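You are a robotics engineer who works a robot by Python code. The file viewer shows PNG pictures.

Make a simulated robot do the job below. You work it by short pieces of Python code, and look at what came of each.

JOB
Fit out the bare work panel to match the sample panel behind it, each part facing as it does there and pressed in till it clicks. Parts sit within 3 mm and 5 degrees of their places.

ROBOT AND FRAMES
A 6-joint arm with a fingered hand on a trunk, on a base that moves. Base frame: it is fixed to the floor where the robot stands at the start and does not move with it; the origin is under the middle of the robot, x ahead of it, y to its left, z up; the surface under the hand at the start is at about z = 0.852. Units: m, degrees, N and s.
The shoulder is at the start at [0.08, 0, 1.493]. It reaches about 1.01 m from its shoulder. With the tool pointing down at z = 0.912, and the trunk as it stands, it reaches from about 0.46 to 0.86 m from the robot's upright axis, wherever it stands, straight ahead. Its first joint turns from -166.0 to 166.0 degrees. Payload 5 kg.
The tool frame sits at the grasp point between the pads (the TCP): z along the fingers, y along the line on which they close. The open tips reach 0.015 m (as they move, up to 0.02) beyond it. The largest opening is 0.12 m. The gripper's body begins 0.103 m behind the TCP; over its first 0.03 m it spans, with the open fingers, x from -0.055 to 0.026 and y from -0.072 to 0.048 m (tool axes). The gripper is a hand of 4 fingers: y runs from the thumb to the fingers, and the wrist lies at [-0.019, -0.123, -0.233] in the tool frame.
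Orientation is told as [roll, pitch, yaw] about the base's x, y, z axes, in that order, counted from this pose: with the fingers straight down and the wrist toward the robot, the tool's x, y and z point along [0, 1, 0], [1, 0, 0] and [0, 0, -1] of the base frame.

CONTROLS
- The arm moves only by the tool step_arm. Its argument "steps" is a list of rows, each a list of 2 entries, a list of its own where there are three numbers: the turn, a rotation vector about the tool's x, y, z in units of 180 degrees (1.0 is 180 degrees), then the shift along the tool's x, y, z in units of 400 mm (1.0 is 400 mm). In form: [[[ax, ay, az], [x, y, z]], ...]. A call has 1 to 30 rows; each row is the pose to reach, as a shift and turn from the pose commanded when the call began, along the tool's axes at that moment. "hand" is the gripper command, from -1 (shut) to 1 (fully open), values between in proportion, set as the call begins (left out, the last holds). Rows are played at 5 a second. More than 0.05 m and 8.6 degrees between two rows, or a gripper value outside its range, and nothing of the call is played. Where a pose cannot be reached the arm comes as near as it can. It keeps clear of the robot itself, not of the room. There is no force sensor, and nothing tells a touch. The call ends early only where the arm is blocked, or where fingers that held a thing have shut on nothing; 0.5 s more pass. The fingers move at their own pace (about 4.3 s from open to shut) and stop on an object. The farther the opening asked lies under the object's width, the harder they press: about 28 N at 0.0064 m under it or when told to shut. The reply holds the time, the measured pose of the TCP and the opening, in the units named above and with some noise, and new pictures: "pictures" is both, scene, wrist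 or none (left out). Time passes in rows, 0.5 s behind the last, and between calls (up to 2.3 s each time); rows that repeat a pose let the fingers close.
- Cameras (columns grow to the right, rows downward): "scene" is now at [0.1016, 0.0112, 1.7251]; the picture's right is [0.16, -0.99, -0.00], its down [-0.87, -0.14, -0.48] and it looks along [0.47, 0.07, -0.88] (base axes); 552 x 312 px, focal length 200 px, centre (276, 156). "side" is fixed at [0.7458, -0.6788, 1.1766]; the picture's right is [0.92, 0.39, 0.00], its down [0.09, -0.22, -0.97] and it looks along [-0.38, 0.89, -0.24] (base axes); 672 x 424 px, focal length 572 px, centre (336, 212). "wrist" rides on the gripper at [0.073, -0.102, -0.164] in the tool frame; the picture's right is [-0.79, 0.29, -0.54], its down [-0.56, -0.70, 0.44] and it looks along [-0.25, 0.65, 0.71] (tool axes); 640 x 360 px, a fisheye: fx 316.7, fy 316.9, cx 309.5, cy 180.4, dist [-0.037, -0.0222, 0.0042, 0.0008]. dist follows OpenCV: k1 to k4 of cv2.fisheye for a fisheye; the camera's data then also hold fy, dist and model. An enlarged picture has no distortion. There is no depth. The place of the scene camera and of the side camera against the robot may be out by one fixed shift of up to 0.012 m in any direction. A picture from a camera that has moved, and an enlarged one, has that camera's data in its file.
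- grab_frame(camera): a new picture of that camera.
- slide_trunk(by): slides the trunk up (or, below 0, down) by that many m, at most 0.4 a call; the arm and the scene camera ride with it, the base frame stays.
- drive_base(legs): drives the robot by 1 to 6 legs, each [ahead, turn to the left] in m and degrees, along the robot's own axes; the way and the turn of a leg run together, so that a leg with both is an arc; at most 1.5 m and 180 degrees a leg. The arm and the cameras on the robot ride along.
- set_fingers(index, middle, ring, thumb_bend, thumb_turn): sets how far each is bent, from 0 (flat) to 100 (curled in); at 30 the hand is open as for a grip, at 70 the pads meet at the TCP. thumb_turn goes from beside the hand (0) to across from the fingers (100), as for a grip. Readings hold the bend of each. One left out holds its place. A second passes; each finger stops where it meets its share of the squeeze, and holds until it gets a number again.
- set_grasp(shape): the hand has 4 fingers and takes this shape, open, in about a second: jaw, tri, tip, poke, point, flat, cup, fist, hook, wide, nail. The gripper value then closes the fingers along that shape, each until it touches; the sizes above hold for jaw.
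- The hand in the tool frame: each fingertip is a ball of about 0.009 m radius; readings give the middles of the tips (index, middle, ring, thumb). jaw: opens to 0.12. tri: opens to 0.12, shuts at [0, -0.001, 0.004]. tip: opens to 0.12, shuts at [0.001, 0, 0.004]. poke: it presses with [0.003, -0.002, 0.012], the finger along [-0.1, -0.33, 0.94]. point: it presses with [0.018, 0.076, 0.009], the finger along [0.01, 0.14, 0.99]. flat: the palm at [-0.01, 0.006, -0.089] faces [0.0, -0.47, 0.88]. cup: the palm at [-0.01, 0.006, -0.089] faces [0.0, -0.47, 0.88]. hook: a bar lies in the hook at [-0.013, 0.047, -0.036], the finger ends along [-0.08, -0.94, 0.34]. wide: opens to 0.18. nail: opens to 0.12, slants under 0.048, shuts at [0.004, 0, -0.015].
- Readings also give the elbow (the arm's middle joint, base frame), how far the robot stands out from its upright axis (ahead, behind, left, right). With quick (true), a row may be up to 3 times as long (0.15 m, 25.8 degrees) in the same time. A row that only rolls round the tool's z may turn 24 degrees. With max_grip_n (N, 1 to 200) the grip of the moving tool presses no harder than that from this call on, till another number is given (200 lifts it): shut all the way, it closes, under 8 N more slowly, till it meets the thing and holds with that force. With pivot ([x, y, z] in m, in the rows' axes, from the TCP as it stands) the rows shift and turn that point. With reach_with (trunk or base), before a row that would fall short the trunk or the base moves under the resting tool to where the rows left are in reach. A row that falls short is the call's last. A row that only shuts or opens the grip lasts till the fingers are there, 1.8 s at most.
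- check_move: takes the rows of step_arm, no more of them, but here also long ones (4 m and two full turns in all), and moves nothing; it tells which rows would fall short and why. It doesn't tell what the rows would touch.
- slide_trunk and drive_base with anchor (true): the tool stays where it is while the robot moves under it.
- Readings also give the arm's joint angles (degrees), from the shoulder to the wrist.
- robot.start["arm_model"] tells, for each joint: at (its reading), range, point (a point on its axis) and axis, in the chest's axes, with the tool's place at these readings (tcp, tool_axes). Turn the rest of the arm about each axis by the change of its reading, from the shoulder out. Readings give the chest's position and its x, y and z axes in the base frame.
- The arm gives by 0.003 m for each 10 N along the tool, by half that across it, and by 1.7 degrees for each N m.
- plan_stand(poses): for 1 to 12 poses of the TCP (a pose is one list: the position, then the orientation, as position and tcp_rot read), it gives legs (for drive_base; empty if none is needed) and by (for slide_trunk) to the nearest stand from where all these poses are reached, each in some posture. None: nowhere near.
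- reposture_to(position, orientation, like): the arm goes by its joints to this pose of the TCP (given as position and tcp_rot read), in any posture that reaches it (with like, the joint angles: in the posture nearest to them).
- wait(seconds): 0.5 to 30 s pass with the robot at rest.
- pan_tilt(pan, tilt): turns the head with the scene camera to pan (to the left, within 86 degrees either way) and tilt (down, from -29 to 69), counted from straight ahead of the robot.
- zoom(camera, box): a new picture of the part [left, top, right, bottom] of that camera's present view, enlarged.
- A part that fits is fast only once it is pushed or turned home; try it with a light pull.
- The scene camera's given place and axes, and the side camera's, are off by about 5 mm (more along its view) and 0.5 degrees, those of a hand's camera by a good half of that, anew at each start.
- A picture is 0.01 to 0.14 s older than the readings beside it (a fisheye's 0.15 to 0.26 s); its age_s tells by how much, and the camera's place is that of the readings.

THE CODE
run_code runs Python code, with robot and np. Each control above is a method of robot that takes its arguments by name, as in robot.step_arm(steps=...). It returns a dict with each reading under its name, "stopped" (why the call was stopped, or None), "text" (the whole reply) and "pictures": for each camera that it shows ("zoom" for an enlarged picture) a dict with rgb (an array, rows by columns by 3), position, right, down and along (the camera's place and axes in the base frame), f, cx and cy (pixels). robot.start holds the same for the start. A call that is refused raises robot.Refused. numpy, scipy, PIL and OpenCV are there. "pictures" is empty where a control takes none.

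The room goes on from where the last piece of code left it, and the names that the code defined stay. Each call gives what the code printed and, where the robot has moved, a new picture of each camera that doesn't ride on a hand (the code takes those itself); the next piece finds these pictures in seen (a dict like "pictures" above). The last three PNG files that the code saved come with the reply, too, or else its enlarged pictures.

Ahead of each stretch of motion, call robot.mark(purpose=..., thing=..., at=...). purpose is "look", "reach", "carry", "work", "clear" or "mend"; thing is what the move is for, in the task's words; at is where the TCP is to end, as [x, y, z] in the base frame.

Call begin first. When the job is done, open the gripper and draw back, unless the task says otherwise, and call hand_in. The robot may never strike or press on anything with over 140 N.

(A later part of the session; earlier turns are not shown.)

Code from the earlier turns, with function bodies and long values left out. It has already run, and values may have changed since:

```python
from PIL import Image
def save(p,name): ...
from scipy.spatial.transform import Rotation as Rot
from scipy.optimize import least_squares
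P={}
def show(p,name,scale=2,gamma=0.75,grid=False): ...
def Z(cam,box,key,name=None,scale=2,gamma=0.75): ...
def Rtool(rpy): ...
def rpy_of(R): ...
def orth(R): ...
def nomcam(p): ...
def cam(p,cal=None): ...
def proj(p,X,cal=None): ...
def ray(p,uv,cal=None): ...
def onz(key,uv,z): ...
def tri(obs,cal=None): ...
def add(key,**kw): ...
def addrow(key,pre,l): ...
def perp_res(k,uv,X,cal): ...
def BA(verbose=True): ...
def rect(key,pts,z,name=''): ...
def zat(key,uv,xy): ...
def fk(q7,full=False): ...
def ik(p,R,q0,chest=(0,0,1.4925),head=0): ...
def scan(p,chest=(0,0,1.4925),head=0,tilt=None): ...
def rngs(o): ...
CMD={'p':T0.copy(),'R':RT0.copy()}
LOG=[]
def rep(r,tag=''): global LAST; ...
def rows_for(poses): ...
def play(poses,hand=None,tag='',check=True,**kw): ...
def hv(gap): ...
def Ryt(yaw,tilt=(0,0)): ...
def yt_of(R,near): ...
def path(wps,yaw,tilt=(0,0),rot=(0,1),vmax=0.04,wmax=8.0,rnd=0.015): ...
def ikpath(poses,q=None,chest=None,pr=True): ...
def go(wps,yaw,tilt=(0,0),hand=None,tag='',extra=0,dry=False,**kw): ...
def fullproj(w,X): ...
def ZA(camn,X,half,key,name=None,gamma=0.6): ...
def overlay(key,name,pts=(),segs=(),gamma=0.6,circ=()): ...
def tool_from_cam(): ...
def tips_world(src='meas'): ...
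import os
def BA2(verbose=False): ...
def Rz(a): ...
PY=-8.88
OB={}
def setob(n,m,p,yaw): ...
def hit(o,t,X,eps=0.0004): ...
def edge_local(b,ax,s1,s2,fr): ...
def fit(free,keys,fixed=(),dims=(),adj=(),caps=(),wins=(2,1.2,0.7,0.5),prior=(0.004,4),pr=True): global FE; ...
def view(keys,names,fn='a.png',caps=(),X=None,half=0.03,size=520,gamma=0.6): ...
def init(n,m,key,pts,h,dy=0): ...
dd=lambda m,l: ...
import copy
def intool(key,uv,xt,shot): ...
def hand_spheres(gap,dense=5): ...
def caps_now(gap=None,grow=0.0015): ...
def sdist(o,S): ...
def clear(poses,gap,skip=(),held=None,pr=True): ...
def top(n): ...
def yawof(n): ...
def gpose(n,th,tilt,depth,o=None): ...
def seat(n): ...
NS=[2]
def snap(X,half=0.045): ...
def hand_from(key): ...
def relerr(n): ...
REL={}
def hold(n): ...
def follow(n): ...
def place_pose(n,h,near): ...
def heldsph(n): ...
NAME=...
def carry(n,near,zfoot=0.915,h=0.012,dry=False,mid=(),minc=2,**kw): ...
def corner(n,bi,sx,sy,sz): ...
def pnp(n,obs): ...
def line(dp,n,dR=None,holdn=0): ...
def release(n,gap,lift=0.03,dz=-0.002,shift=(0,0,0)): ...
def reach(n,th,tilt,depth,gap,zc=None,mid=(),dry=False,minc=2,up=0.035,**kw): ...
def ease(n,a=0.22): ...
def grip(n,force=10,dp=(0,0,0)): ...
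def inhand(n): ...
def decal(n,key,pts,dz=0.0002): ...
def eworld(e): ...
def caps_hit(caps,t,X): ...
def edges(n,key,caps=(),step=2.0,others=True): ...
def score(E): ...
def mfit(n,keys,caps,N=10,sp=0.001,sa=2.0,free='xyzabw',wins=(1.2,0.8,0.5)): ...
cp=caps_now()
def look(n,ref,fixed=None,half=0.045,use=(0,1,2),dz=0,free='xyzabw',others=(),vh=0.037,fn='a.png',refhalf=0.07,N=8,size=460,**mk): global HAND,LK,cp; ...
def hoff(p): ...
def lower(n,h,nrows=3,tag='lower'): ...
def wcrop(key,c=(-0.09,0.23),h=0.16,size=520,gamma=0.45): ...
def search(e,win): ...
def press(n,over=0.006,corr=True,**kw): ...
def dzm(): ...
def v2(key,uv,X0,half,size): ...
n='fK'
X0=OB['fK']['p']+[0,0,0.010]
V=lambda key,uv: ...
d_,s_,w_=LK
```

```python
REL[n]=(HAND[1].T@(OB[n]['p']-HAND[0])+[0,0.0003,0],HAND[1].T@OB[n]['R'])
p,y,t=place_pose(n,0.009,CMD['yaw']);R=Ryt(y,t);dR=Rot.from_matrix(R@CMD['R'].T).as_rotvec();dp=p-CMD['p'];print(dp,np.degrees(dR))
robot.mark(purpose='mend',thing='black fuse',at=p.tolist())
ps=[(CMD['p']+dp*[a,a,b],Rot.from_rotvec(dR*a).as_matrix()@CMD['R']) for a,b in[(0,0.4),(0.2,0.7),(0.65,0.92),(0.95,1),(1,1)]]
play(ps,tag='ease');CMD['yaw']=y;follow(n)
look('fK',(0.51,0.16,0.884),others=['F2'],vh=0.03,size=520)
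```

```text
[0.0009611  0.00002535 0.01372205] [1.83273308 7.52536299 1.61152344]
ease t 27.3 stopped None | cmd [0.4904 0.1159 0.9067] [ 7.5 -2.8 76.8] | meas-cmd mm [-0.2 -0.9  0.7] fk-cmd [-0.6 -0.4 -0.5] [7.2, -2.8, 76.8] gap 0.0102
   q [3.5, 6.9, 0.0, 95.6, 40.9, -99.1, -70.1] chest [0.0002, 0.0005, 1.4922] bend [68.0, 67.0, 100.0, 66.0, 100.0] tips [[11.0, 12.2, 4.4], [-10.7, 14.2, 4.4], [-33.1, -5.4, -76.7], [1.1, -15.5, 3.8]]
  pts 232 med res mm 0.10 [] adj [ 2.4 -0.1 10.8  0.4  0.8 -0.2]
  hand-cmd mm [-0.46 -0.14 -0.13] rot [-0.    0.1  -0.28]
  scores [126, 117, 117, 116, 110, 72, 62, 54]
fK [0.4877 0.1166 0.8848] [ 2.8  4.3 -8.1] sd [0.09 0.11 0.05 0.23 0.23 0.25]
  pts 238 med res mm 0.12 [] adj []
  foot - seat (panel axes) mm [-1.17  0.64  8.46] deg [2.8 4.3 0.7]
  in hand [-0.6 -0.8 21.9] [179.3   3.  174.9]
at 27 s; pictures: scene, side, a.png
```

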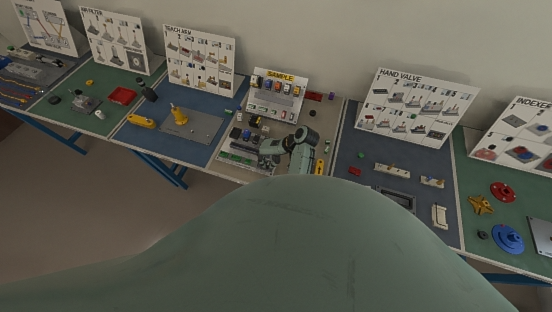

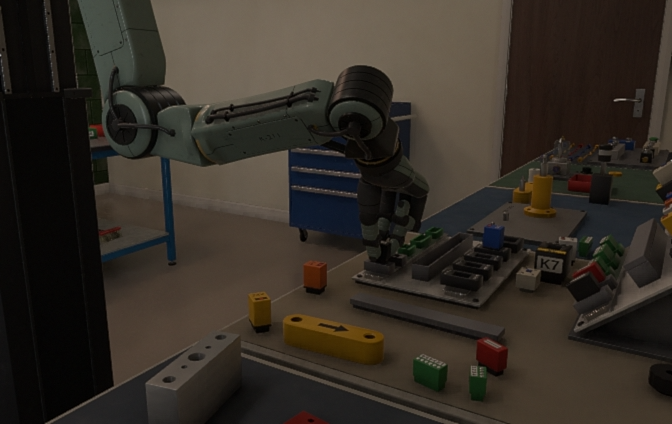

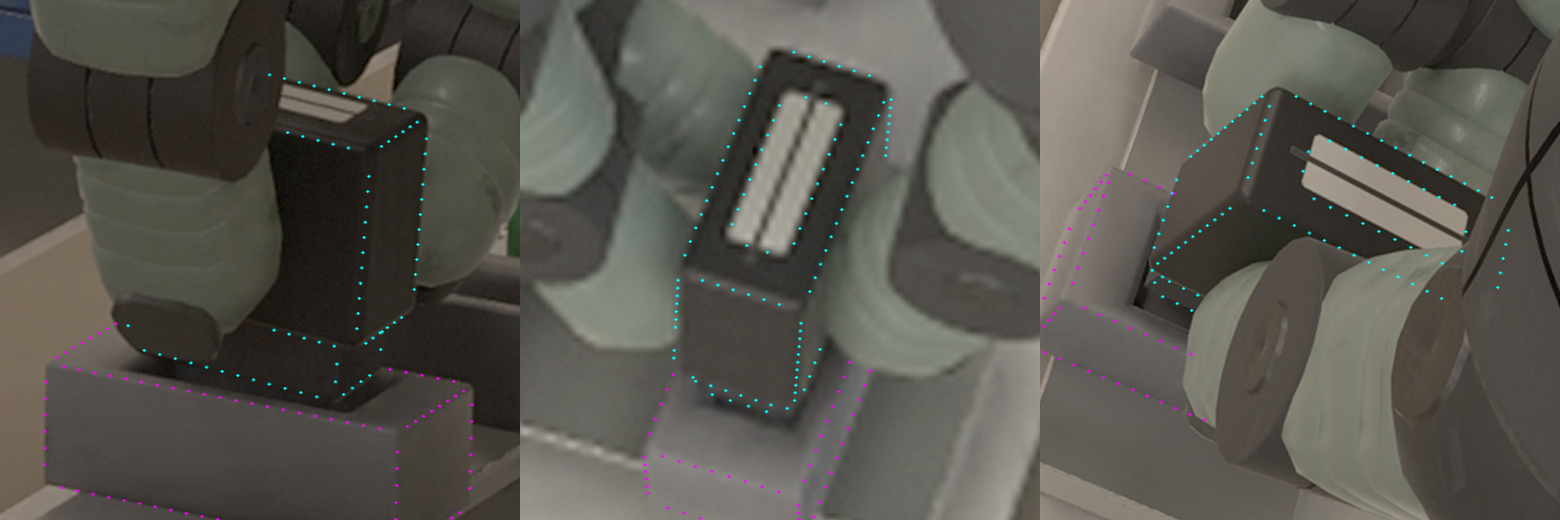

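```python
fit({},[LK[1]],fixed=['F2','F1','H4','D'],adj=[[LK[1]]],caps=cp,wins=(1.5,1,0.6,0.5))
mfit(n,LK[:2],cp,N=10,sp=0.0006,sa=1.5);relerr(n)
def lower(n,h,tag='lower',fr=((0.65,0.6),(1,0.95),(1,1),(1,1))):
    hold(n);p,y,t=place_pose(n,h,CMD['yaw']);R=Ryt(y,t);dR=Rot.from_matrix(R@CMD['R'].T).as_rotvec();dp=p-CMD['p']
    ps=[(CMD['p']+dp*[a,a,b],Rot.from_rotvec(dR*a).as_matrix()@CMD['R']) for a,b in fr]
    play(ps,tag=tag+' '+n);CMD['yaw']=y;follow(n)
lower(n,0.0085)
look('fK',(0.51,0.14,0.884),others=['F2'],vh=0.03,size=520,sp=0.0006,sa=1.5)
a=copy.deepcopy(OB[n])
fit({n:'xyzabw'},[LK[0],LK[2]],caps=cp,wins=(0.7,0.5,0.4));relerr(n)
fit({},[LK[1]],fixed=['F2','F1','H4','D'],adj=[[LK[1]]],caps=cp,wins=(1.5,1,0.6,0.5))
fit({n:'xyzabw'},LK[:2],caps=cp,wins=(0.7,0.5,0.4));relerr(n)
fit({n:'xyzabw'},LK,caps=cp,wins=(0.7,0.5,0.4));relerr(n)
```

```text
pts 205 med res mm 0.11 [] adj [ 0.  -0.4 -0.2  0.  -0.1  1.6]
  scores [74, 73, 73, 73, 73, 73, 72, 72, 70, 69]
fK [0.4881 0.1161 0.8848] [ 1.3  3.2 -7.7] sd [0.11 0.19 0.06 0.4  0.28 0.34]
  pts 158 med res mm 0.17 [] adj []
  foot - seat (panel axes) mm [-0.73  0.22  8.55] deg [1.3 3.2 1.2]
lower fK t 28.2 stopped None | cmd [0.49   0.1162 0.9067] [ 4.3 -1.9 75.8] | meas-cmd mm [ 0.1 -0.9  1. ] fk-cmd [ 0.3 -0.2  0.3] [4.5, -1.9, 75.6] gap 0.0102
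   q [2.7, 5.1, 0.0, 98.7, 39.1, -96.9, -69.5] chest [0.0006, 0.0001, 1.4922] bend [68.0, 67.0, 100.0, 66.0, 100.0] tips [[11.0, 12.2, 4.4], [-10.7, 14.2, 4.4], [-33.1, -5.4, -76.7], [1.1, -15.5, 3.8]]
  pts 186 med res mm 0.09 [] adj [ 1.9 -5.4  4.7  1.1  0.6 -0.1]
  hand-cmd mm [-0.59  0.   -0.19] rot [-0.02  0.55 -0.13]
  scores [113, 110, 109, 109, 109, 105, 104, 68]
fK [0.4879 0.1161 0.8845] [  0.5   2.  -10.1] sd [0.1  0.08 0.04 0.18 0.26 0.22]
  pts 219 med res mm 0.13 [] adj []
  foot - seat (panel axes) mm [-0.87  0.19  8.25] deg [ 0.5  2.  -1.2]
  in hand [-0.5 -1.1 22. ] [178.4   2.7 175.8]
fK [0.488  0.1161 0.8845] [  0.5   1.8 -10.2] sd [0.09 0.12 0.04 0.25 0.22 0.27]
  pts 118 med res mm 0.05 [] adj []
  foot - seat (panel axes) mm [-0.85  0.18  8.22] deg [ 0.5  1.8 -1.3]
  pts 195 med res mm 0.11 [] adj [ 0.4 -0.2 -0.5 -0.1  0.3  0.8]
fK [0.4886 0.1162 0.8849] [ 0.8  1.8 -9. ] sd [0.11 0.09 0.05 0.21 0.28 0.22]
  pts 159 med res mm 0.15 [] adj []
  foot - seat (panel axes) mm [-0.27  0.4   8.63] deg [ 0.8  1.8 -0.1]
fK [0.4887 0.1164 0.8849] [ 1.4  1.5 -9. ] sd [0.09 0.11 0.04 0.25 0.21 0.2 ]
  pts 223 med res mm 0.17 [] adj []
  foot - seat (panel axes) mm [-0.17  0.6   8.62] deg [ 1.4  1.5 -0.1]
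at 28 s; pictures: scene, side, a.png
```

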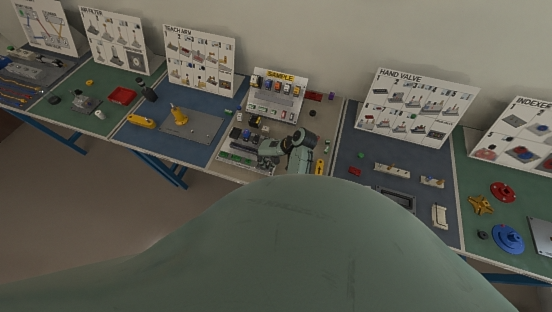

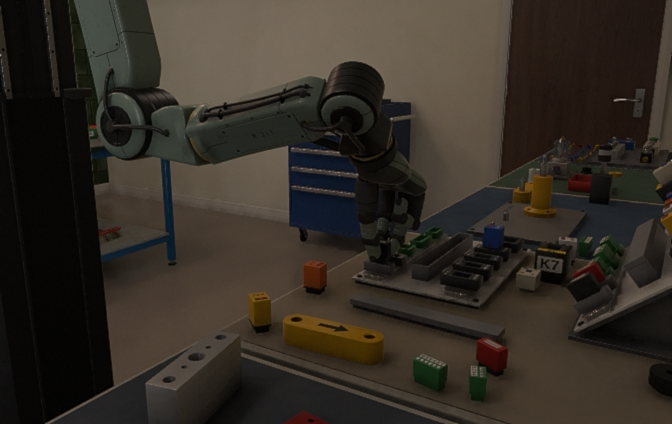

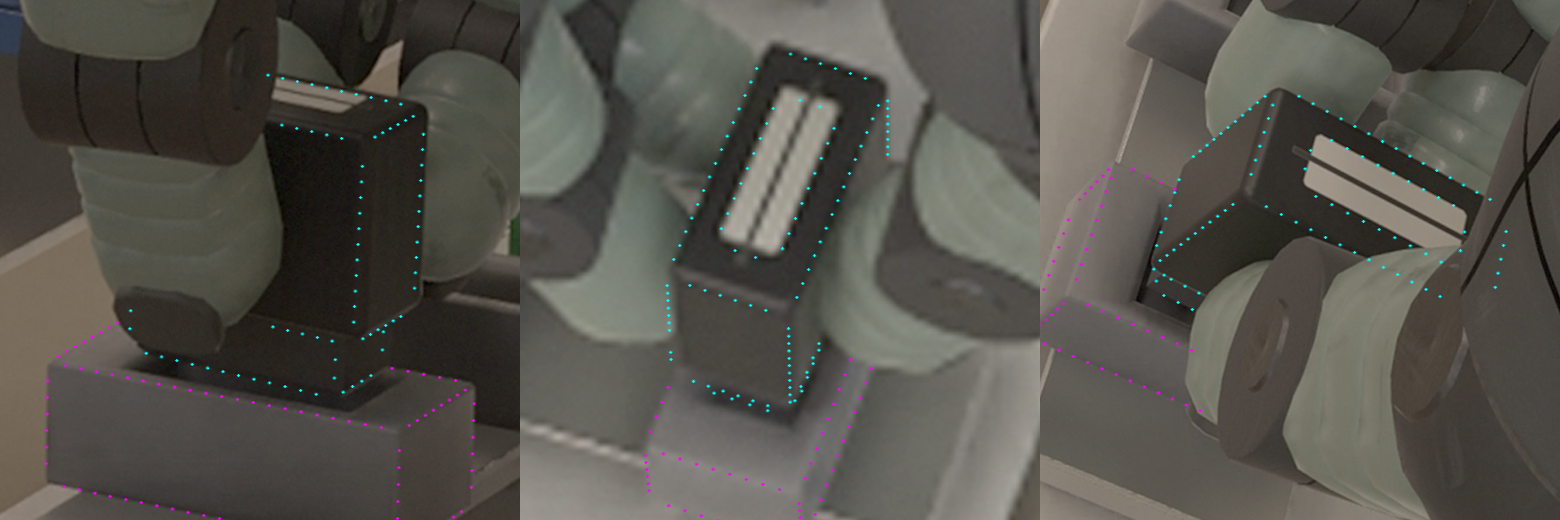

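```python
def setrel(n,e,a):
    s=seat(n);OB[n]['p']=s['p']+Rz(PY)@np.array(e)/1000;OB[n]['R']=Rz(PY)@Rot.from_euler('xyz',a,degrees=True).as_matrix()
setrel(n,[-0.5,0.2,8.45],[0.6,1.6,-0.3])
robot.mark(purpose='work',thing='black fuse',at=(CMD['p']-[0,0,0.0085]).tolist())
lower(n,0.001,tag='insert',fr=((1,0.1),(1,0.4),(1,0.75),(1,1),(1,1)))
look('fK',(0.51,0.14,0.884),others=['F2'],vh=0.03,size=520,sp=0.001,sa=1.5)
```

```text
insert fK t 29.3 stopped None | cmd [0.4899 0.1163 0.8993] [ 2.6 -1.4 76.1] | meas-cmd mm [-0.7  0.5  4.1] fk-cmd [-1.7 -0.8  3. ] [2.7, -1.6, 76.3] gap 0.0101
   q [2.3, 4.3, 0.0, 99.1, 38.4, -95.5, -71.1] chest [-0.002, -0.001, 1.492] bend [68.0, 67.0, 100.0, 66.0, 100.0] tips [[11.0, 12.2, 4.4], [-9.6, 14.2, 3.1], [-33.1, -5.4, -76.7], [1.1, -15.5, 3.8]]
  pts 187 med res mm 0.06 [] adj [ 5.9 -8.9  7.4  4.3 -0.1 -2.6]
  hand-cmd mm [ 0.09 -0.04  3.5 ] rot [0.3  0.64 0.11]
  scores [91, 81, 79, 77, 75, 72, 70, 61]
fK [0.4888 0.1165 0.8814] [ 1.8 -0.6 -9.6] sd [0.11 0.15 0.05 0.32 0.26 0.25]
  pts 199 med res mm 0.14 [] adj []
  foot - seat (panel axes) mm [-0.04  0.73  5.14] deg [ 1.8 -0.6 -0.7]
  in hand [-0.1 -0.6 21.4] [-180.     3.8  175.8]
at 29 s; pictures: scene, side, a.png
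```

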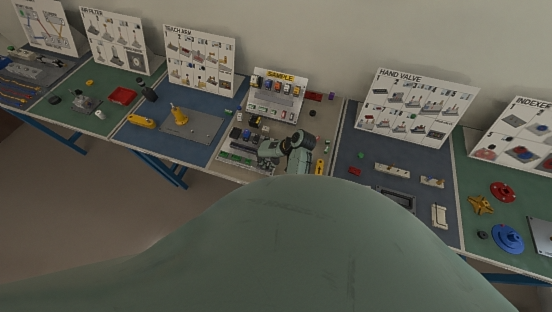

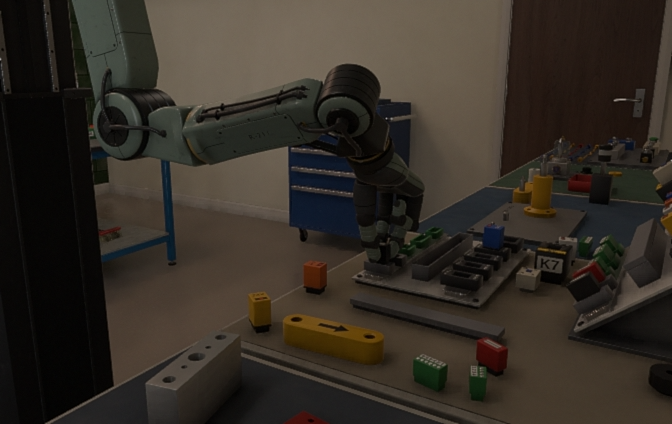

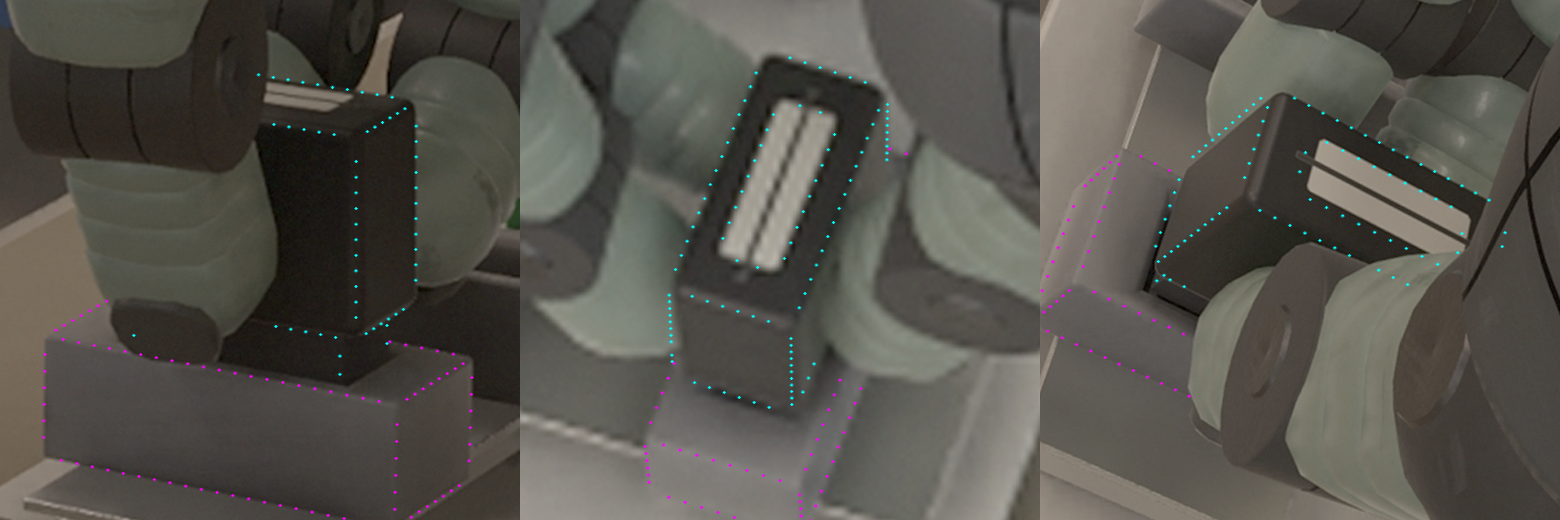

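```python
import inspect
def fit(free,keys,fixed=(),dims=(),adj=(),caps=(),wins=(2,1.2,0.7,0.5),prior=(0.004,4),pr=True):
    base={n:(OB[n]['p'].copy(),OB[n]['R'].copy()) for n in free}
    idx=[(n,'xyzabw'.index(c)) for n in free for c in free[n]]
    def setx(x):
        for n in free:
            v=np.zeros(6)
            for j,(m,i) in enumerate(idx):
                if m==n:v[i]=x[j]
            OB[n]['p']=base[n][0]+v[:3]/1000;OB[n]['R']=Rot.from_rotvec(np.radians(v[3:])).as_matrix()@base[n][1]
        for j,g in enumerate(adj):
            for k in g: P[k]['adj']=x[len(idx)+6*j:][:6]/1000
    sig=np.array([prior[0]*1000 if i<3 else prior[1] for _,i in idx]+[0.9,0.9,0.9,0.6,0.6,0.6]*len(adj))
    x=np.zeros(len(sig)); setx(x)
    for win in wins:
        E=[e for k in keys for n in list(free)+list(fixed) for e in edges(n,k,caps)]
        for e in E: search(e,win)
        E=[e for e in E if e['w'].any()];GR={}
        for e in E: GR.setdefault((e['n'],e['key']),[]).append(e)
        GR=[(n,k,np.concatenate([e['loc'] for e in l]),np.concatenate([e['tgt'] for e in l]),np.concatenate([e['nrm']/e['ppm'] for e in l]),np.concatenate([e['w'] for e in l])) for (n,k),l in GR.items()]
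        ww=np.concatenate([g[5] for g in GR])
        def raw(x):
            setx(x);return np.concatenate([((proj(P[k],OB[n]['p']+L@OB[n]['R'].T)/2-T)*N).sum(1) for n,k,L,T,N,w in GR])
        def f(x):
            r=raw(x)/(win*0.3);return np.r_[np.sign(r)*np.sqrt(np.log1p(r*r))*ww,x/sig]
        s=least_squares(f,x,max_nfev=20,x_scale=1.0,ftol=1e-4);x=s.x;rr=raw(x)[ww>0]
    global FE;FE=E
    sd=np.sqrt(np.diag(np.linalg.pinv(s.jac.T@s.jac)))
    if pr:
        for n in free: print(' ',n,OB[n]['p'].round(4),Rot.from_matrix(OB[n]['R']).as_euler('xyz',degrees=True).round(1),end='')
        print('  pts',len(rr),'res %.2f'%np.median(abs(rr)),('adj',x[len(idx):].round(1).tolist()) if adj else '')
kx='x'+LK[2]
for k in(LK[2],kx): P[k]['position']=P[k]['position']+[0,0,0.0035]
fit({},[LK[2],kx],fixed=['F2','F1','H4','H8','H6','D'],adj=[[LK[2],kx]],caps=cp,wins=(2,1.2,0.8,0.5));HAND=hand_from(kx);print((HAND[0]-CMD['p'])*1000)
fit({},[LK[1]],fixed=['F2','F1','H4','D'],adj=[[LK[1]]],caps=cp,wins=(1.5,1,0.6,0.5))
setrel(n,[0,0,5],[0,-1,0]);mfit(n,LK,cp,N=12,sp=0.0006,sa=1.5);relerr(n)
view([LK[0],LK[2]],['fK','F2'],'a.png',caps=cp,X=OB['fK']['p']+[0,0,0.008],half=0.026,size=800,gamma=0.4)
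Image.fromarray(np.hstack([np.array(Image.fromarray(((P[kx]['rgb']/255.)**0.5*255).astype(np.uint8))),view(['w1b'],['F2'],None,half=0.02,X=OB['F2']['p'],size=640,gamma=0.45)])).save('b.png')
```

```text
pts 181 res 0.08 ('adj', [0.5, -0.4, -0.4, 0.3, 0.1, -0.4])
[-0.40731379 -0.002901    3.9170682 ]
  pts 188 res 0.12 ('adj', [0.1, -0.1, -0.1, -0.1, 0.0, 0.5])
  scores [108, 107, 107, 103, 103, 103, 103, 103, 103, 103, 102, 99]
  fK [0.4888 0.1156 0.882 ] [ 0.2 -0.8 -9.4]  pts 217 res 0.12 
  foot - seat (panel axes) mm [ 0.09 -0.16  5.75] deg [ 0.2 -0.8 -0.5]
at 29 s; pictures: a.png, b.png
```

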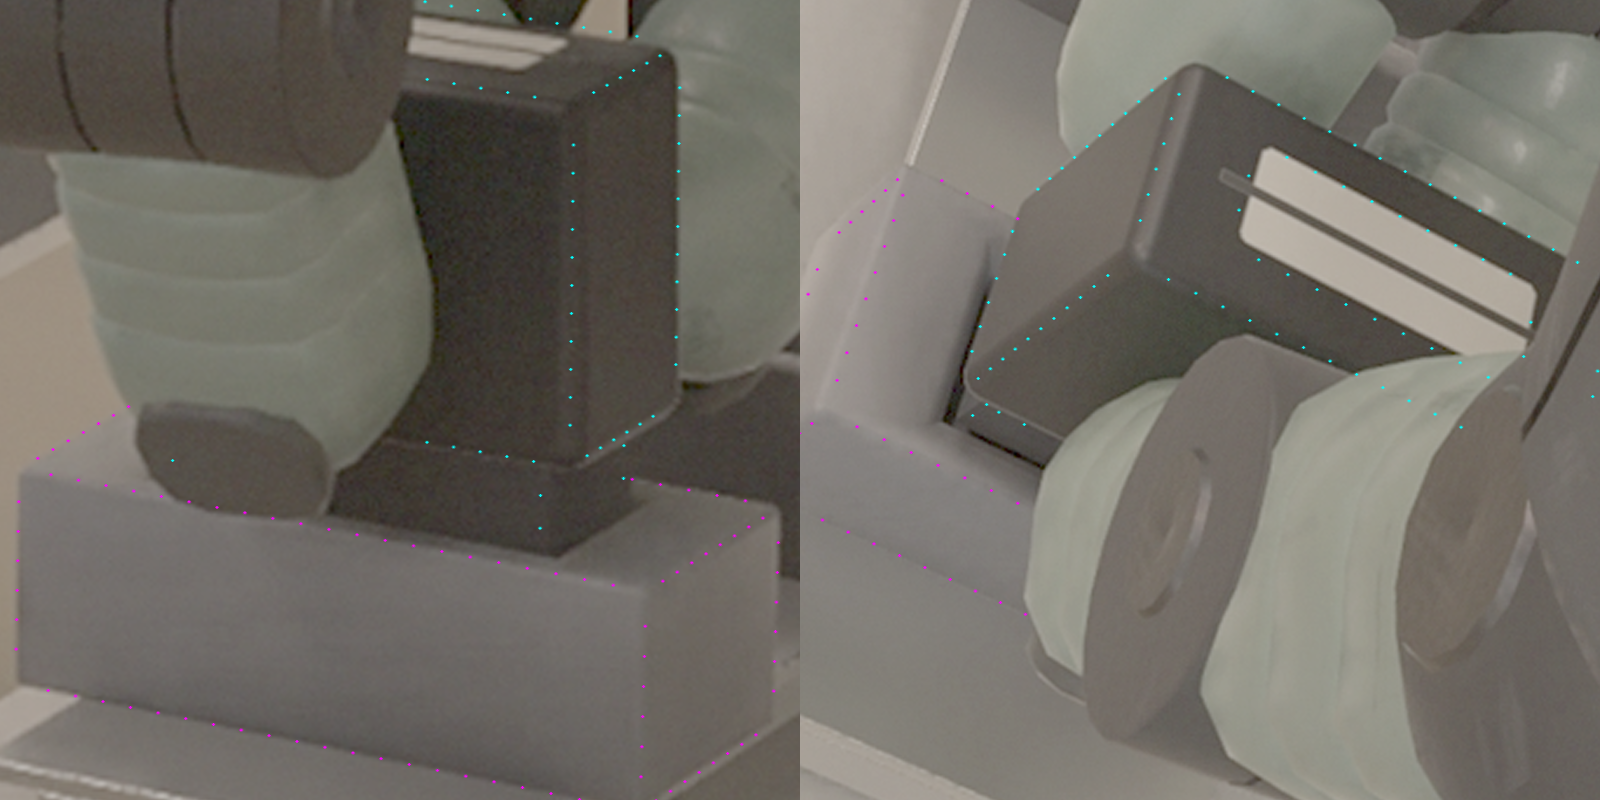

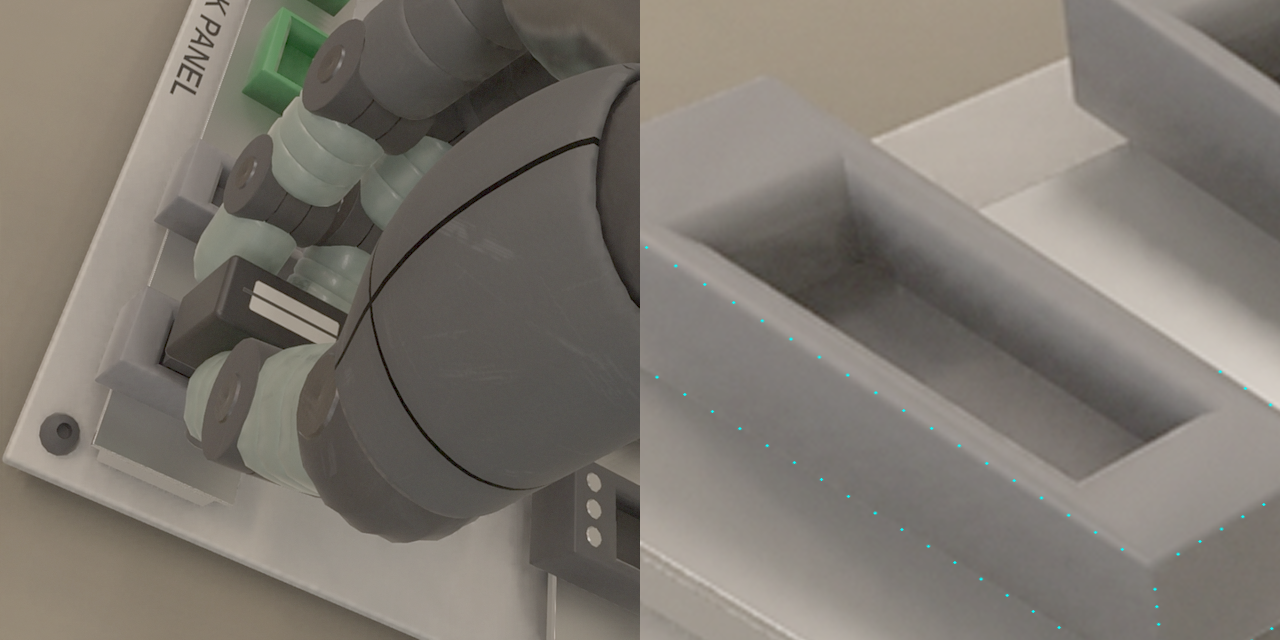

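```python
for i in range(2,NS[0]): print(i,P['s%d'%i]['position'],P['s%d'%i]['along'])
for l in LOG[-9:]: print(l['tag'],l['chest position'],l['chest axes'][2],l['robot x, y, heading'],l['trunk travel left (down, up)'])
os.remove('a.png');os.remove('b.png')
```

```text
2 [0.1017 0.0111 1.7251] [ 0.4705  0.0742 -0.8792]
3 [0.1016 0.0113 1.7251] [ 0.4706  0.0742 -0.8792]
4 [0.1016 0.0113 1.7251] [ 0.4706  0.0742 -0.8792]
5 [0.1012 0.011  1.7252] [ 0.4708  0.0743 -0.8791]
6 [0.0986 0.01   1.7254] [ 0.4722  0.0748 -0.8783]
7 [0.1027 0.0118 1.7247] [ 0.47    0.0739 -0.8796]
8 [0.1017 0.0112 1.7251] [ 0.4705  0.0742 -0.8793]
9 [0.1015 0.0112 1.7251] [ 0.4706  0.0742 -0.8792]
10 [0.1013 0.0113 1.7251] [ 0.4708  0.0741 -0.8791]
11 [0.1014 0.0111 1.7251] [ 0.4707  0.0742 -0.8792]
12 [0.0984 0.0106 1.7254] [ 0.4723  0.0745 -0.8783]
13 [0.1011 0.0115 1.7251] [ 0.4708  0.0741 -0.8791]
14 [0.1016 0.011  1.7251] [ 0.4706  0.0743 -0.8792]
15 [0.0999 0.0109 1.7253] [ 0.4715  0.0744 -0.8787]
release blue [0.001, 0.0006, 1.4941] [0.0001, 0.0, 1.0] [0.0017, -0.0, 0.1] [-0.772, 0.068]
at fK [0.0012, 0.0006, 1.4941] [0.0002, 0.0, 1.0] [0.0017, -0.0, 0.1] [-0.772, 0.068]
grip fK [0.001, 0.0006, 1.4941] [0.0001, 0.0, 1.0] [0.0017, -0.0, 0.1] [-0.772, 0.068]
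carry fK [0.0008, 0.0007, 1.4941] [-0.0001, 0.0001, 1.0] [0.0017, -0.0, 0.1] [-0.772, 0.068]
lower fK [0.0009, 0.0005, 1.4941] [0.0, -0.0001, 1.0] [0.0017, -0.0, 0.1] [-0.772, 0.068]
press fK [-0.002, -0.0002, 1.493] [-0.0018, -0.0004, 1.0] [0.0016, -0.0, 0.1] [-0.772, 0.068]
ease [0.0002, 0.0005, 1.4922] [-0.0002, 0.0002, 1.0] [0.0017, -0.0, 0.1] [-0.772, 0.068]
lower fK [0.0006, 0.0001, 1.4922] [0.0001, -0.0001, 1.0] [0.0017, -0.0, 0.1] [-0.772, 0.068]
insert fK [-0.002, -0.001, 1.492] [-0.0009, -0.0002, 1.0] [0.0017, -0.0, 0.1] [-0.772, 0.068]
at 29 s; pictures: none, as the robot has not moved
```

```python
rad=np.r_[CMD['p'][:2]/np.linalg.norm(CMD['p'][:2]),0]
dR=Rz(PY)@np.radians([0,0.8,0.4])
ps=[(CMD['p']+rad*a/1000-[0,0,z/1000],Rot.from_rotvec(dR).as_matrix()@CMD['R']) for a,z in[(0.7,0.3),(1.0,2),(1.3,4),(1.6,6),(1.7,7)]]
play(ps,tag='press fK',max_grip_n=18)
def force(): 
    p=robot.grab_frame(camera='scene')['pictures']['scene']['position'];print('  sway mm',((p-[0.1016,0.0112,p[2]])*1000).round(1)[:2])
force();setrel(n,[0,0,max(0,dzm()*1000-5.4)],[0,0,0])
look('fK',(0.51,0.14,0.884),others=['F2'],vh=0.03,size=520,sp=0.001,sa=1.5,dz=dzm())
```

```text
press fK t 30.7 stopped None | cmd [0.4915 0.1167 0.8923] [ 3.4 -1.3 76.5] | meas-cmd mm [-1.   0.1  5.1] fk-cmd [-2.2 -0.6  5. ] [3.4, -1.3, 76.7] gap 0.0088
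   q [2.1, 5.0, 0.0, 97.5, 38.3, -95.7, -71.5] chest [-0.0018, -0.0011, 1.4918] bend [68.0, 68.0, 100.0, 66.0, 100.0] tips [[13.1, 11.6, 4.7], [-11.1, 13.5, 4.6], [-33.1, -5.4, -76.7], [1.1, -15.5, 3.8]]
  sway mm [-1.4 -0.5]
  pts 208 res 0.05 ('adj', [0.7, 0.8, 0.4, -0.5, -0.7, -1.6])
  hand-cmd mm [-1.61 -0.1   6.41] rot [-0.03  0.04  0.2 ]
  scores [89, 82, 81, 79, 78, 77, 71, 60]
  fK [0.4889 0.1156 0.8779] [ 0.  -0.5 -7.7]  pts 186 res 0.17 
  foot - seat (panel axes) mm [ 0.14 -0.21  1.58] deg [ 0.  -0.5  1.2]
  in hand [-0.5 -1.7 20.8] [178.4   3.9 174.4]
at 31 s; pictures: scene, side, a.png
```

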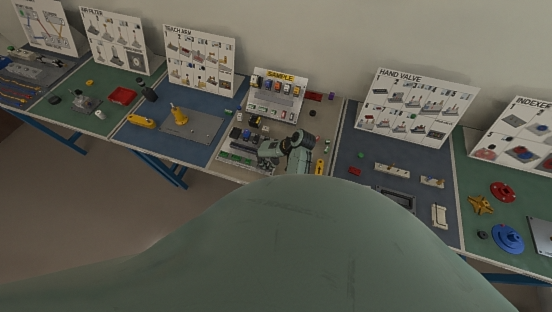

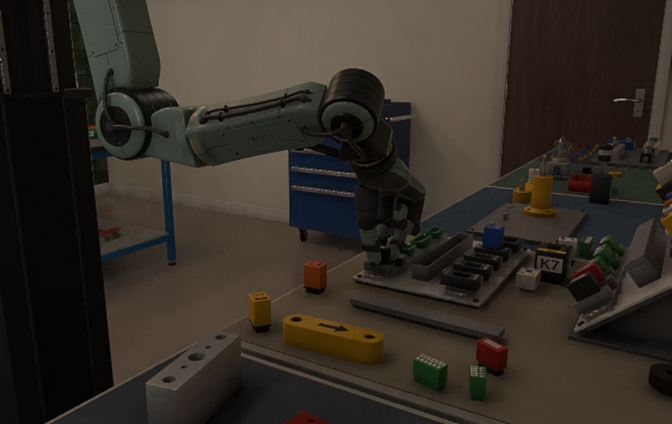

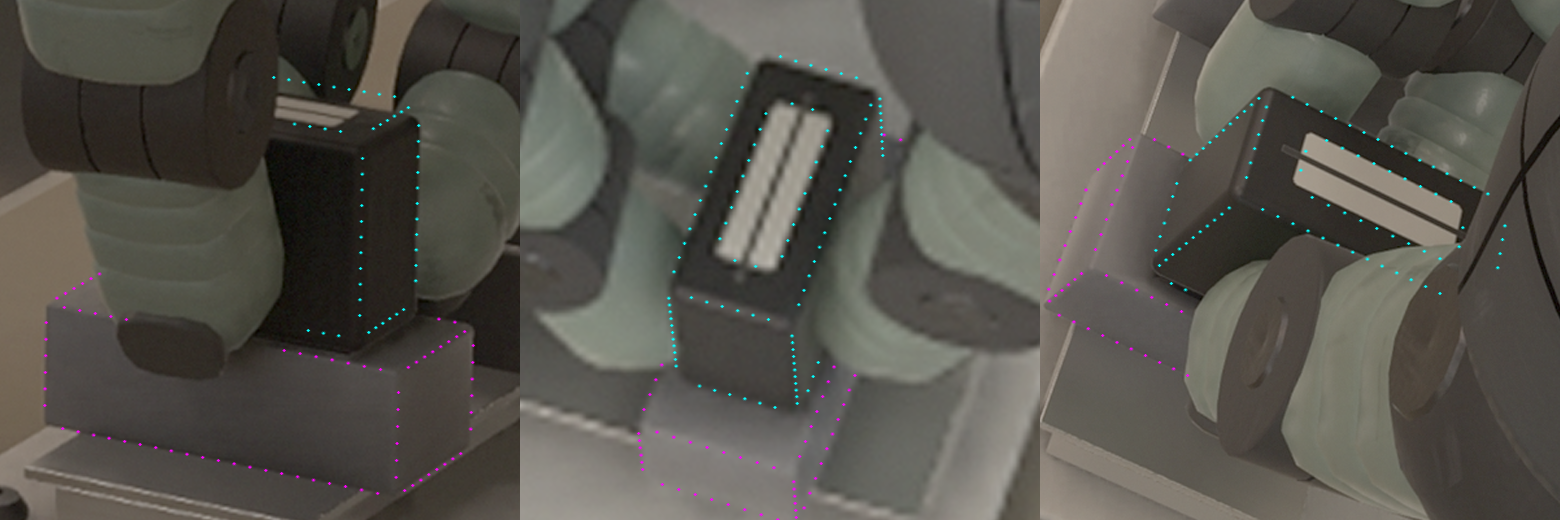

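```python
setrel(n,[0,0,0.2],[0,0,0]);mfit(n,LK[:2],cp,N=5,sp=0.0005,sa=1);relerr(n)
def pull(n,extra=0.003,lat=None):
    d=dzm();rad=np.r_[CMD['p'][:2]/np.linalg.norm(CMD['p'][:2]),0];dp=np.array([0,0,d+extra])-rad*(0.0015 if lat is None else lat)
    robot.mark(purpose='work',thing=NAME[n],at=(CMD['p']+dp).tolist())
    play([(CMD['p']+dp*s,CMD['R']) for s in(0.55,0.92,1)],tag='pull '+n);force()
if abs(OB[n]['p'][2]-seat(n)['p'][2])<0.0005:
    pull(n);setrel(n,[0,0,0.2],[0,0,0])
    look('fK',(0.51,0.14,0.884),others=['F2'],vh=0.03,sp=0.0006,sa=1,dz=dzm())
```

```text
scores [63, 63, 63, 63, 63]
  fK [0.4888 0.1145 0.876 ] [-2.2 -0.4 -8.4]  pts 129 res 0.13 
  foot - seat (panel axes) mm [ 0.25 -1.28 -0.25] deg [-2.2 -0.4  0.5]
pull fK t 31.5 stopped None | cmd [0.4901 0.1163 0.9004] [ 3.4 -1.3 76.5] | meas-cmd mm [-0.8  0.2 -1.2] fk-cmd [-1.1 -0.3 -1.3] [3.5, -1.3, 76.7] gap 0.0078
   q [2.2, 4.8, 0.0, 98.0, 38.3, -96.0, -71.2] chest [0.0002, -0.0003, 1.4926] bend [68.0, 67.0, 100.0, 66.0, 100.0] tips [[13.1, 11.6, 4.7], [-10.8, 13.9, 4.3], [-33.1, -5.4, -76.7], [1.1, -15.5, 3.8]]
  sway mm [0.2 0. ]
  pts 203 res 0.05 ('adj', [-1.0, -0.2, 0.4, -0.0, 0.6, 0.8])
  hand-cmd mm [ 0.02 -0.   -2.13] rot [-0.21  0.13  0.12]
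  scores [113, 112, 112, 112, 111, 111, 108, 77]
  fK [0.4888 0.1142 0.8766] [-2.7 -0.3 -8.7]  pts 205 res 0.10 
  foot - seat (panel axes) mm [ 0.26 -1.59  0.26] deg [-2.7 -0.3  0.2]
  in hand [-0.5 -2.8 21.7] [175.9   3.6 175.3]
at 32 s; pictures: scene, side, a.png
```

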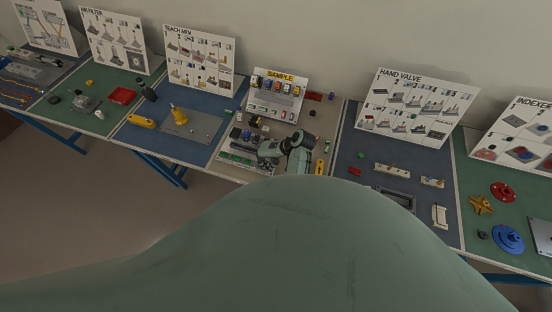

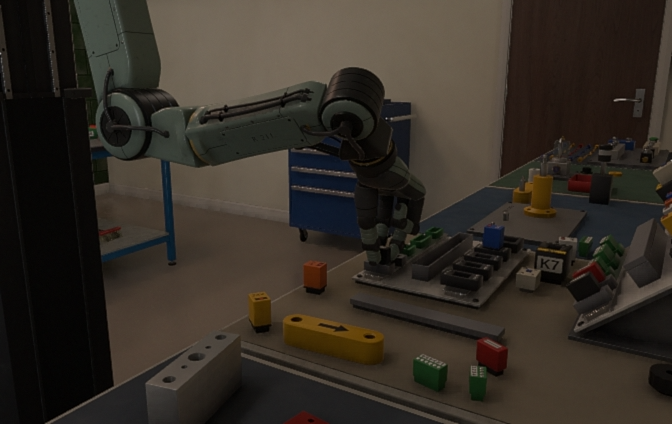

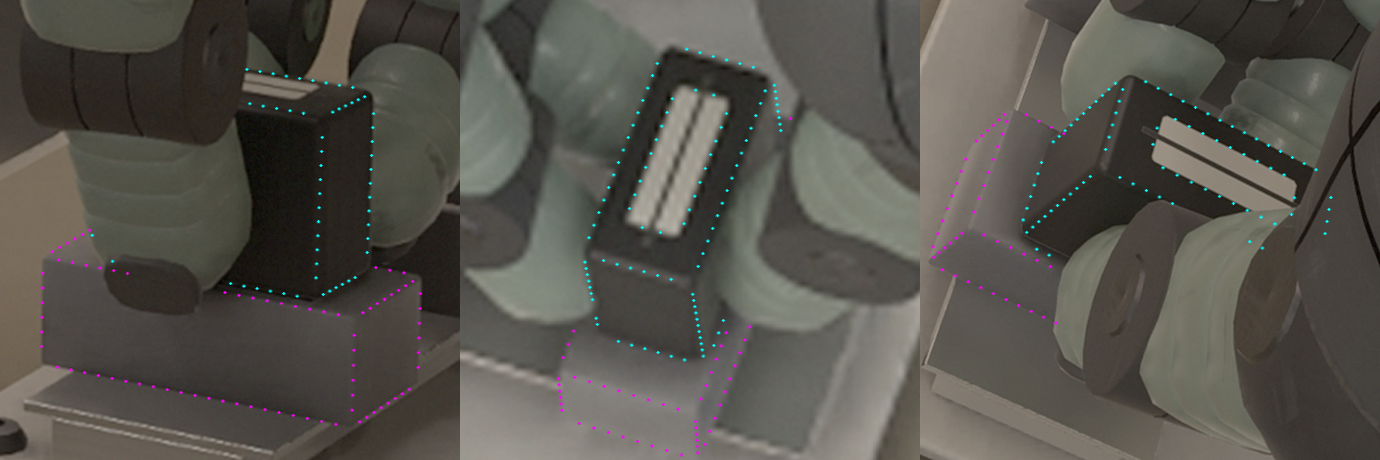

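```python
play([(CMD['p']+[0,0,0.002],CMD['R'])],tag='pull');force()
kprev=LK
look('fK',(0.51,0.14,0.884),others=['F2'],vh=0.03,sp=0.0006,sa=1,dz=dzm(),fn=None)
fit({n:'xyzabw'},LK[:2],caps=cp,wins=(0.7,0.5));relerr(n)
Image.fromarray(np.hstack([view([k],['F2'],None,caps=cp,X=OB['F2']['p']+[0.008,0,0.01],half=0.02,size=400,gamma=0.45) for k in('d16',kprev[0],LK[0])])).save('a.png')
```

```text
pull t 32.0 stopped None | cmd [0.4901 0.1163 0.9024] [ 3.4 -1.3 76.5] | meas-cmd mm [-0.9 -1.  -1.3] fk-cmd [-1.8 -0.7 -3.5] [3.5, -1.3, 76.7] gap 0.0076
   q [2.2, 4.7, 0.0, 98.2, 38.3, -96.1, -71.2] chest [0.0006, -0.0005, 1.4922] bend [68.0, 67.0, 100.0, 66.0, 100.0] tips [[13.1, 11.6, 4.7], [-10.8, 13.9, 4.3], [-33.1, -5.4, -76.7], [1.1, -15.5, 3.8]]
  sway mm [0.8 0.3]
  pts 205 res 0.06 ('adj', [-1.0, -0.6, -0.0, -0.7, 1.2, 1.4])
  hand-cmd mm [-0.26 -0.16 -3.34] rot [-0.27  0.07  0.11]
  scores [114, 113, 113, 112, 108, 108, 107, 104]
  fK [0.489  0.1138 0.877 ] [-3.3 -1.7 -8.8]  pts 192 res 0.11 
  foot - seat (panel axes) mm [ 0.49 -1.89  0.69] deg [-3.3 -1.7  0.1]
  in hand [-1.  -2.9 22. ] [175.3   5.  175.4]
  fK [0.4893 0.1145 0.8768] [-2.1 -2.7 -8.3]  pts 125 res 0.11 
  foot - seat (panel axes) mm [ 0.73 -1.23  0.52] deg [-2.1 -2.7  0.6]
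at 32 s; pictures: scene, side, a.png
```

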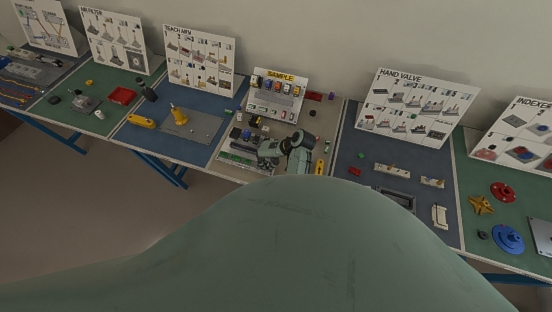

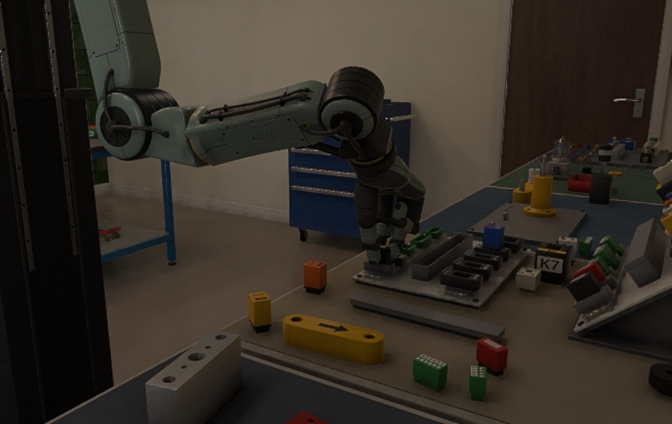

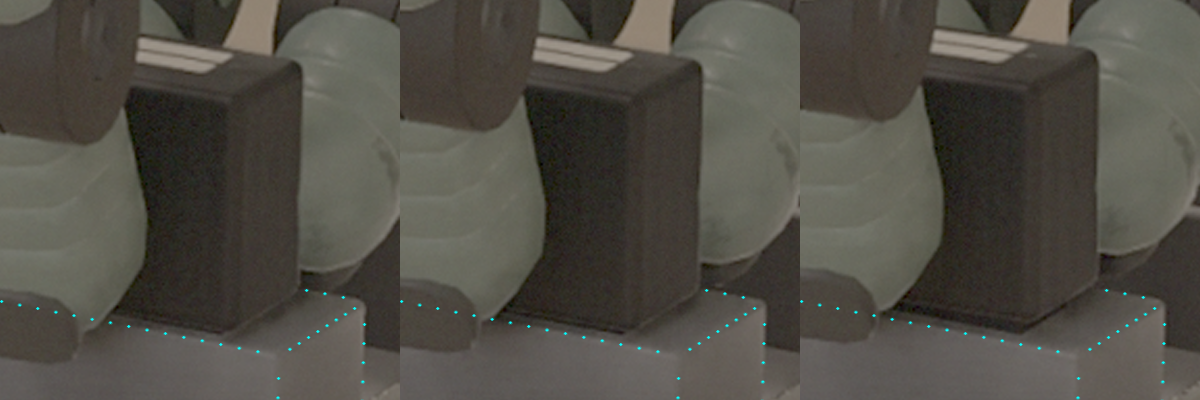

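```python
setrel(n,[0.6,-1.5,0.6],[-2.7,-2,0.3])
REL[n]=(HAND[1].T@(OB[n]['p']-HAND[0]),HAND[1].T@OB[n]['R'])
p,y,t=place_pose(n,0.0095,CMD['yaw']);p=p-hoff(p);R=Ryt(y,t);dR=Rot.from_matrix(R@CMD['R'].T).as_rotvec();dp=p-CMD['p'];print(dp,np.degrees(dR))
robot.mark(purpose='mend',thing='black fuse',at=p.tolist())
ps=[(CMD['p']+dp*[a,a,b],Rot.from_rotvec(dR*a).as_matrix()@CMD['R']) for a,b in[(0.6,0.3),(1,0.7),(1,0.97),(1,1),(1,1)]]
play(ps,tag='lift clear');CMD['yaw']=y;follow(n);force()
look('fK',(0.51,0.14,0.884),others=['F2'],vh=0.03,size=520,dz=dzm())
```

```text
[0.00046129 0.00005628 0.00560796] [ 2.70554346  1.63106464 -0.13863085]
lift clear t 33.0 stopped None | cmd [0.4905 0.1164 0.908 ] [ 5.6 -3.6 76.3] | meas-cmd mm [0.1 0.  0.2] fk-cmd [-0.4  0.9  0.8] [5.7, -3.7, 76.3] gap 0.0072
   q [3.7, 5.9, 0.0, 97.1, 41.5, -97.8, -70.4] chest [-0.0002, 0.0005, 1.4923] bend [67.0, 67.0, 100.0, 67.0, 100.0] tips [[11.4, 12.2, 4.4], [-12.6, 13.1, 4.7], [-33.1, -5.4, -76.7], [1.1, -15.5, 3.8]]
  sway mm [0.2 0.2]
  pts 199 res 0.09 ('adj', [0.2, 0.2, 0.1, 0.6, -0.6, -0.1])
  hand-cmd mm [-0.13  0.69  0.88] rot [ 0.08 -0.01 -0.02]
  scores [103, 96, 95, 92, 90, 64, 63, 63]
  fK [0.4894 0.117  0.8868] [  1.1   0.6 -10.3]  pts 208 res 0.16 
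  foot - seat (panel axes) mm [ 0.44  1.3  10.49] deg [ 1.1  0.6 -1.4]
  in hand [-1.2 -1.7 22. ] [177.1   4.8 176.6]
at 33 s; pictures: scene, side, a.png
```

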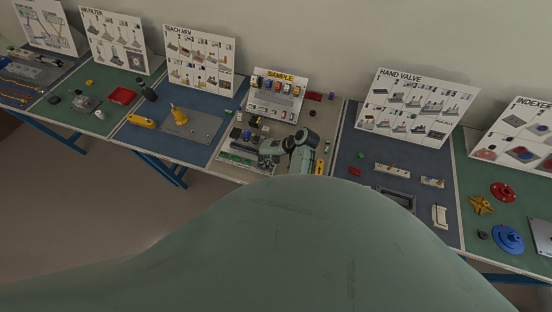

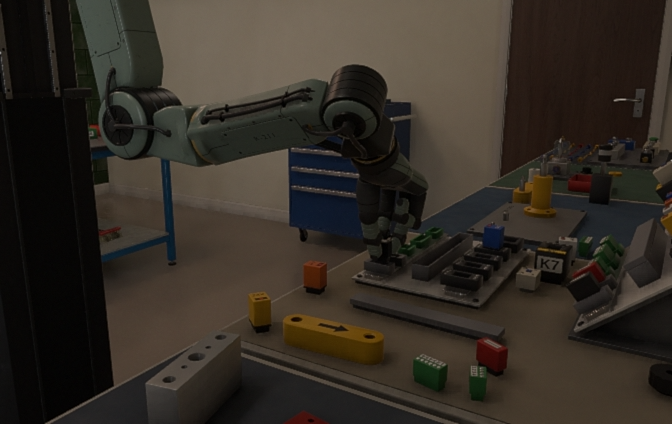

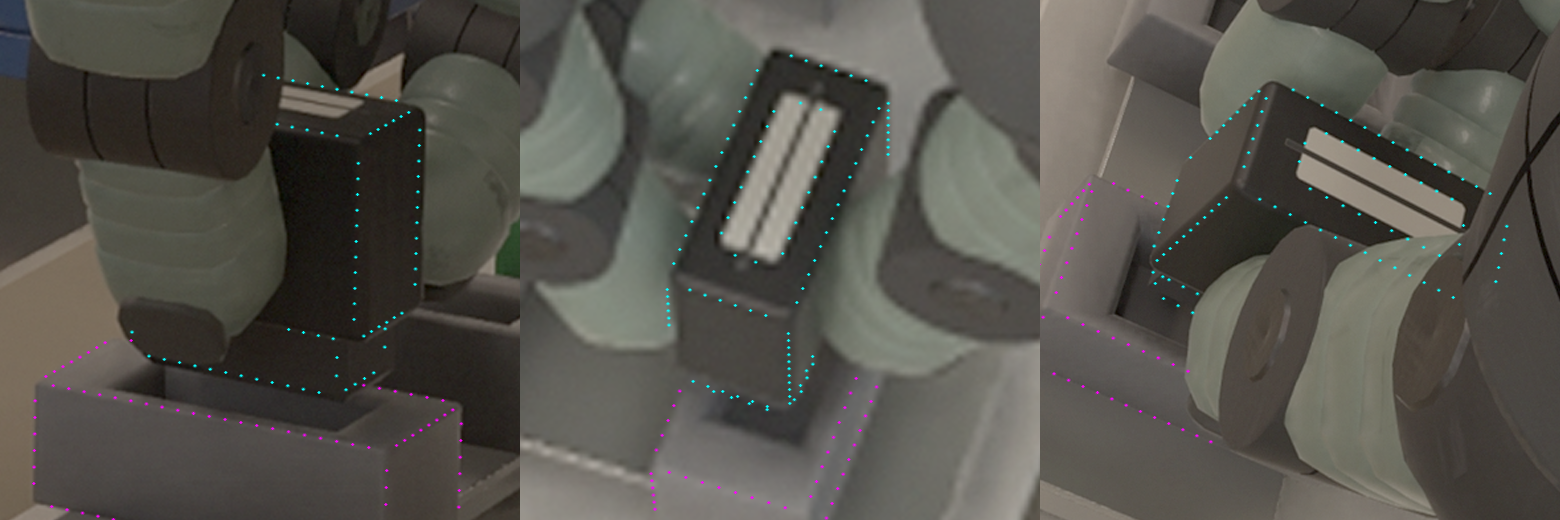

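```python
fit({},[LK[1]],fixed=['F2','F1','H4','D'],adj=[[LK[1]]],caps=cp,wins=(1.5,1,0.6,0.5))
setrel(n,[1.3,0.8,10.2],[0.5,-0.5,0]);mfit(n,LK[:2],cp,N=10,sp=0.0005,sa=1.2);relerr(n)
fit({n:'xyzabw'},LK,caps=cp,wins=(0.7,0.5));relerr(n);print(score(FE))
X0=OB['fK']['p']+[0,0,0.011]
view([LK[0],LK[2]],['fK','F2'],'a.png',caps=cp,X=X0,half=0.028,size=800,gamma=0.4)
```

```text
pts 204 res 0.12 ('adj', [0.1, -0.2, -0.1, -0.2, -0.1, 0.7])
  scores [76, 75, 74, 74, 73, 73, 72, 72, 71, 69]
  fK [0.4901 0.1171 0.8868] [ 0.9  0.3 -9.4]  pts 153 res 0.14 
  foot - seat (panel axes) mm [ 1.07  1.48 10.48] deg [ 0.9  0.3 -0.6]
  fK [0.4901 0.1175 0.8866] [  1.7  -0.2 -10.1]  pts 225 res 0.20 
  foot - seat (panel axes) mm [ 1.06  1.86 10.29] deg [ 1.7 -0.2 -1.2]
103.15228009199704
at 33 s; pictures: a.png
```

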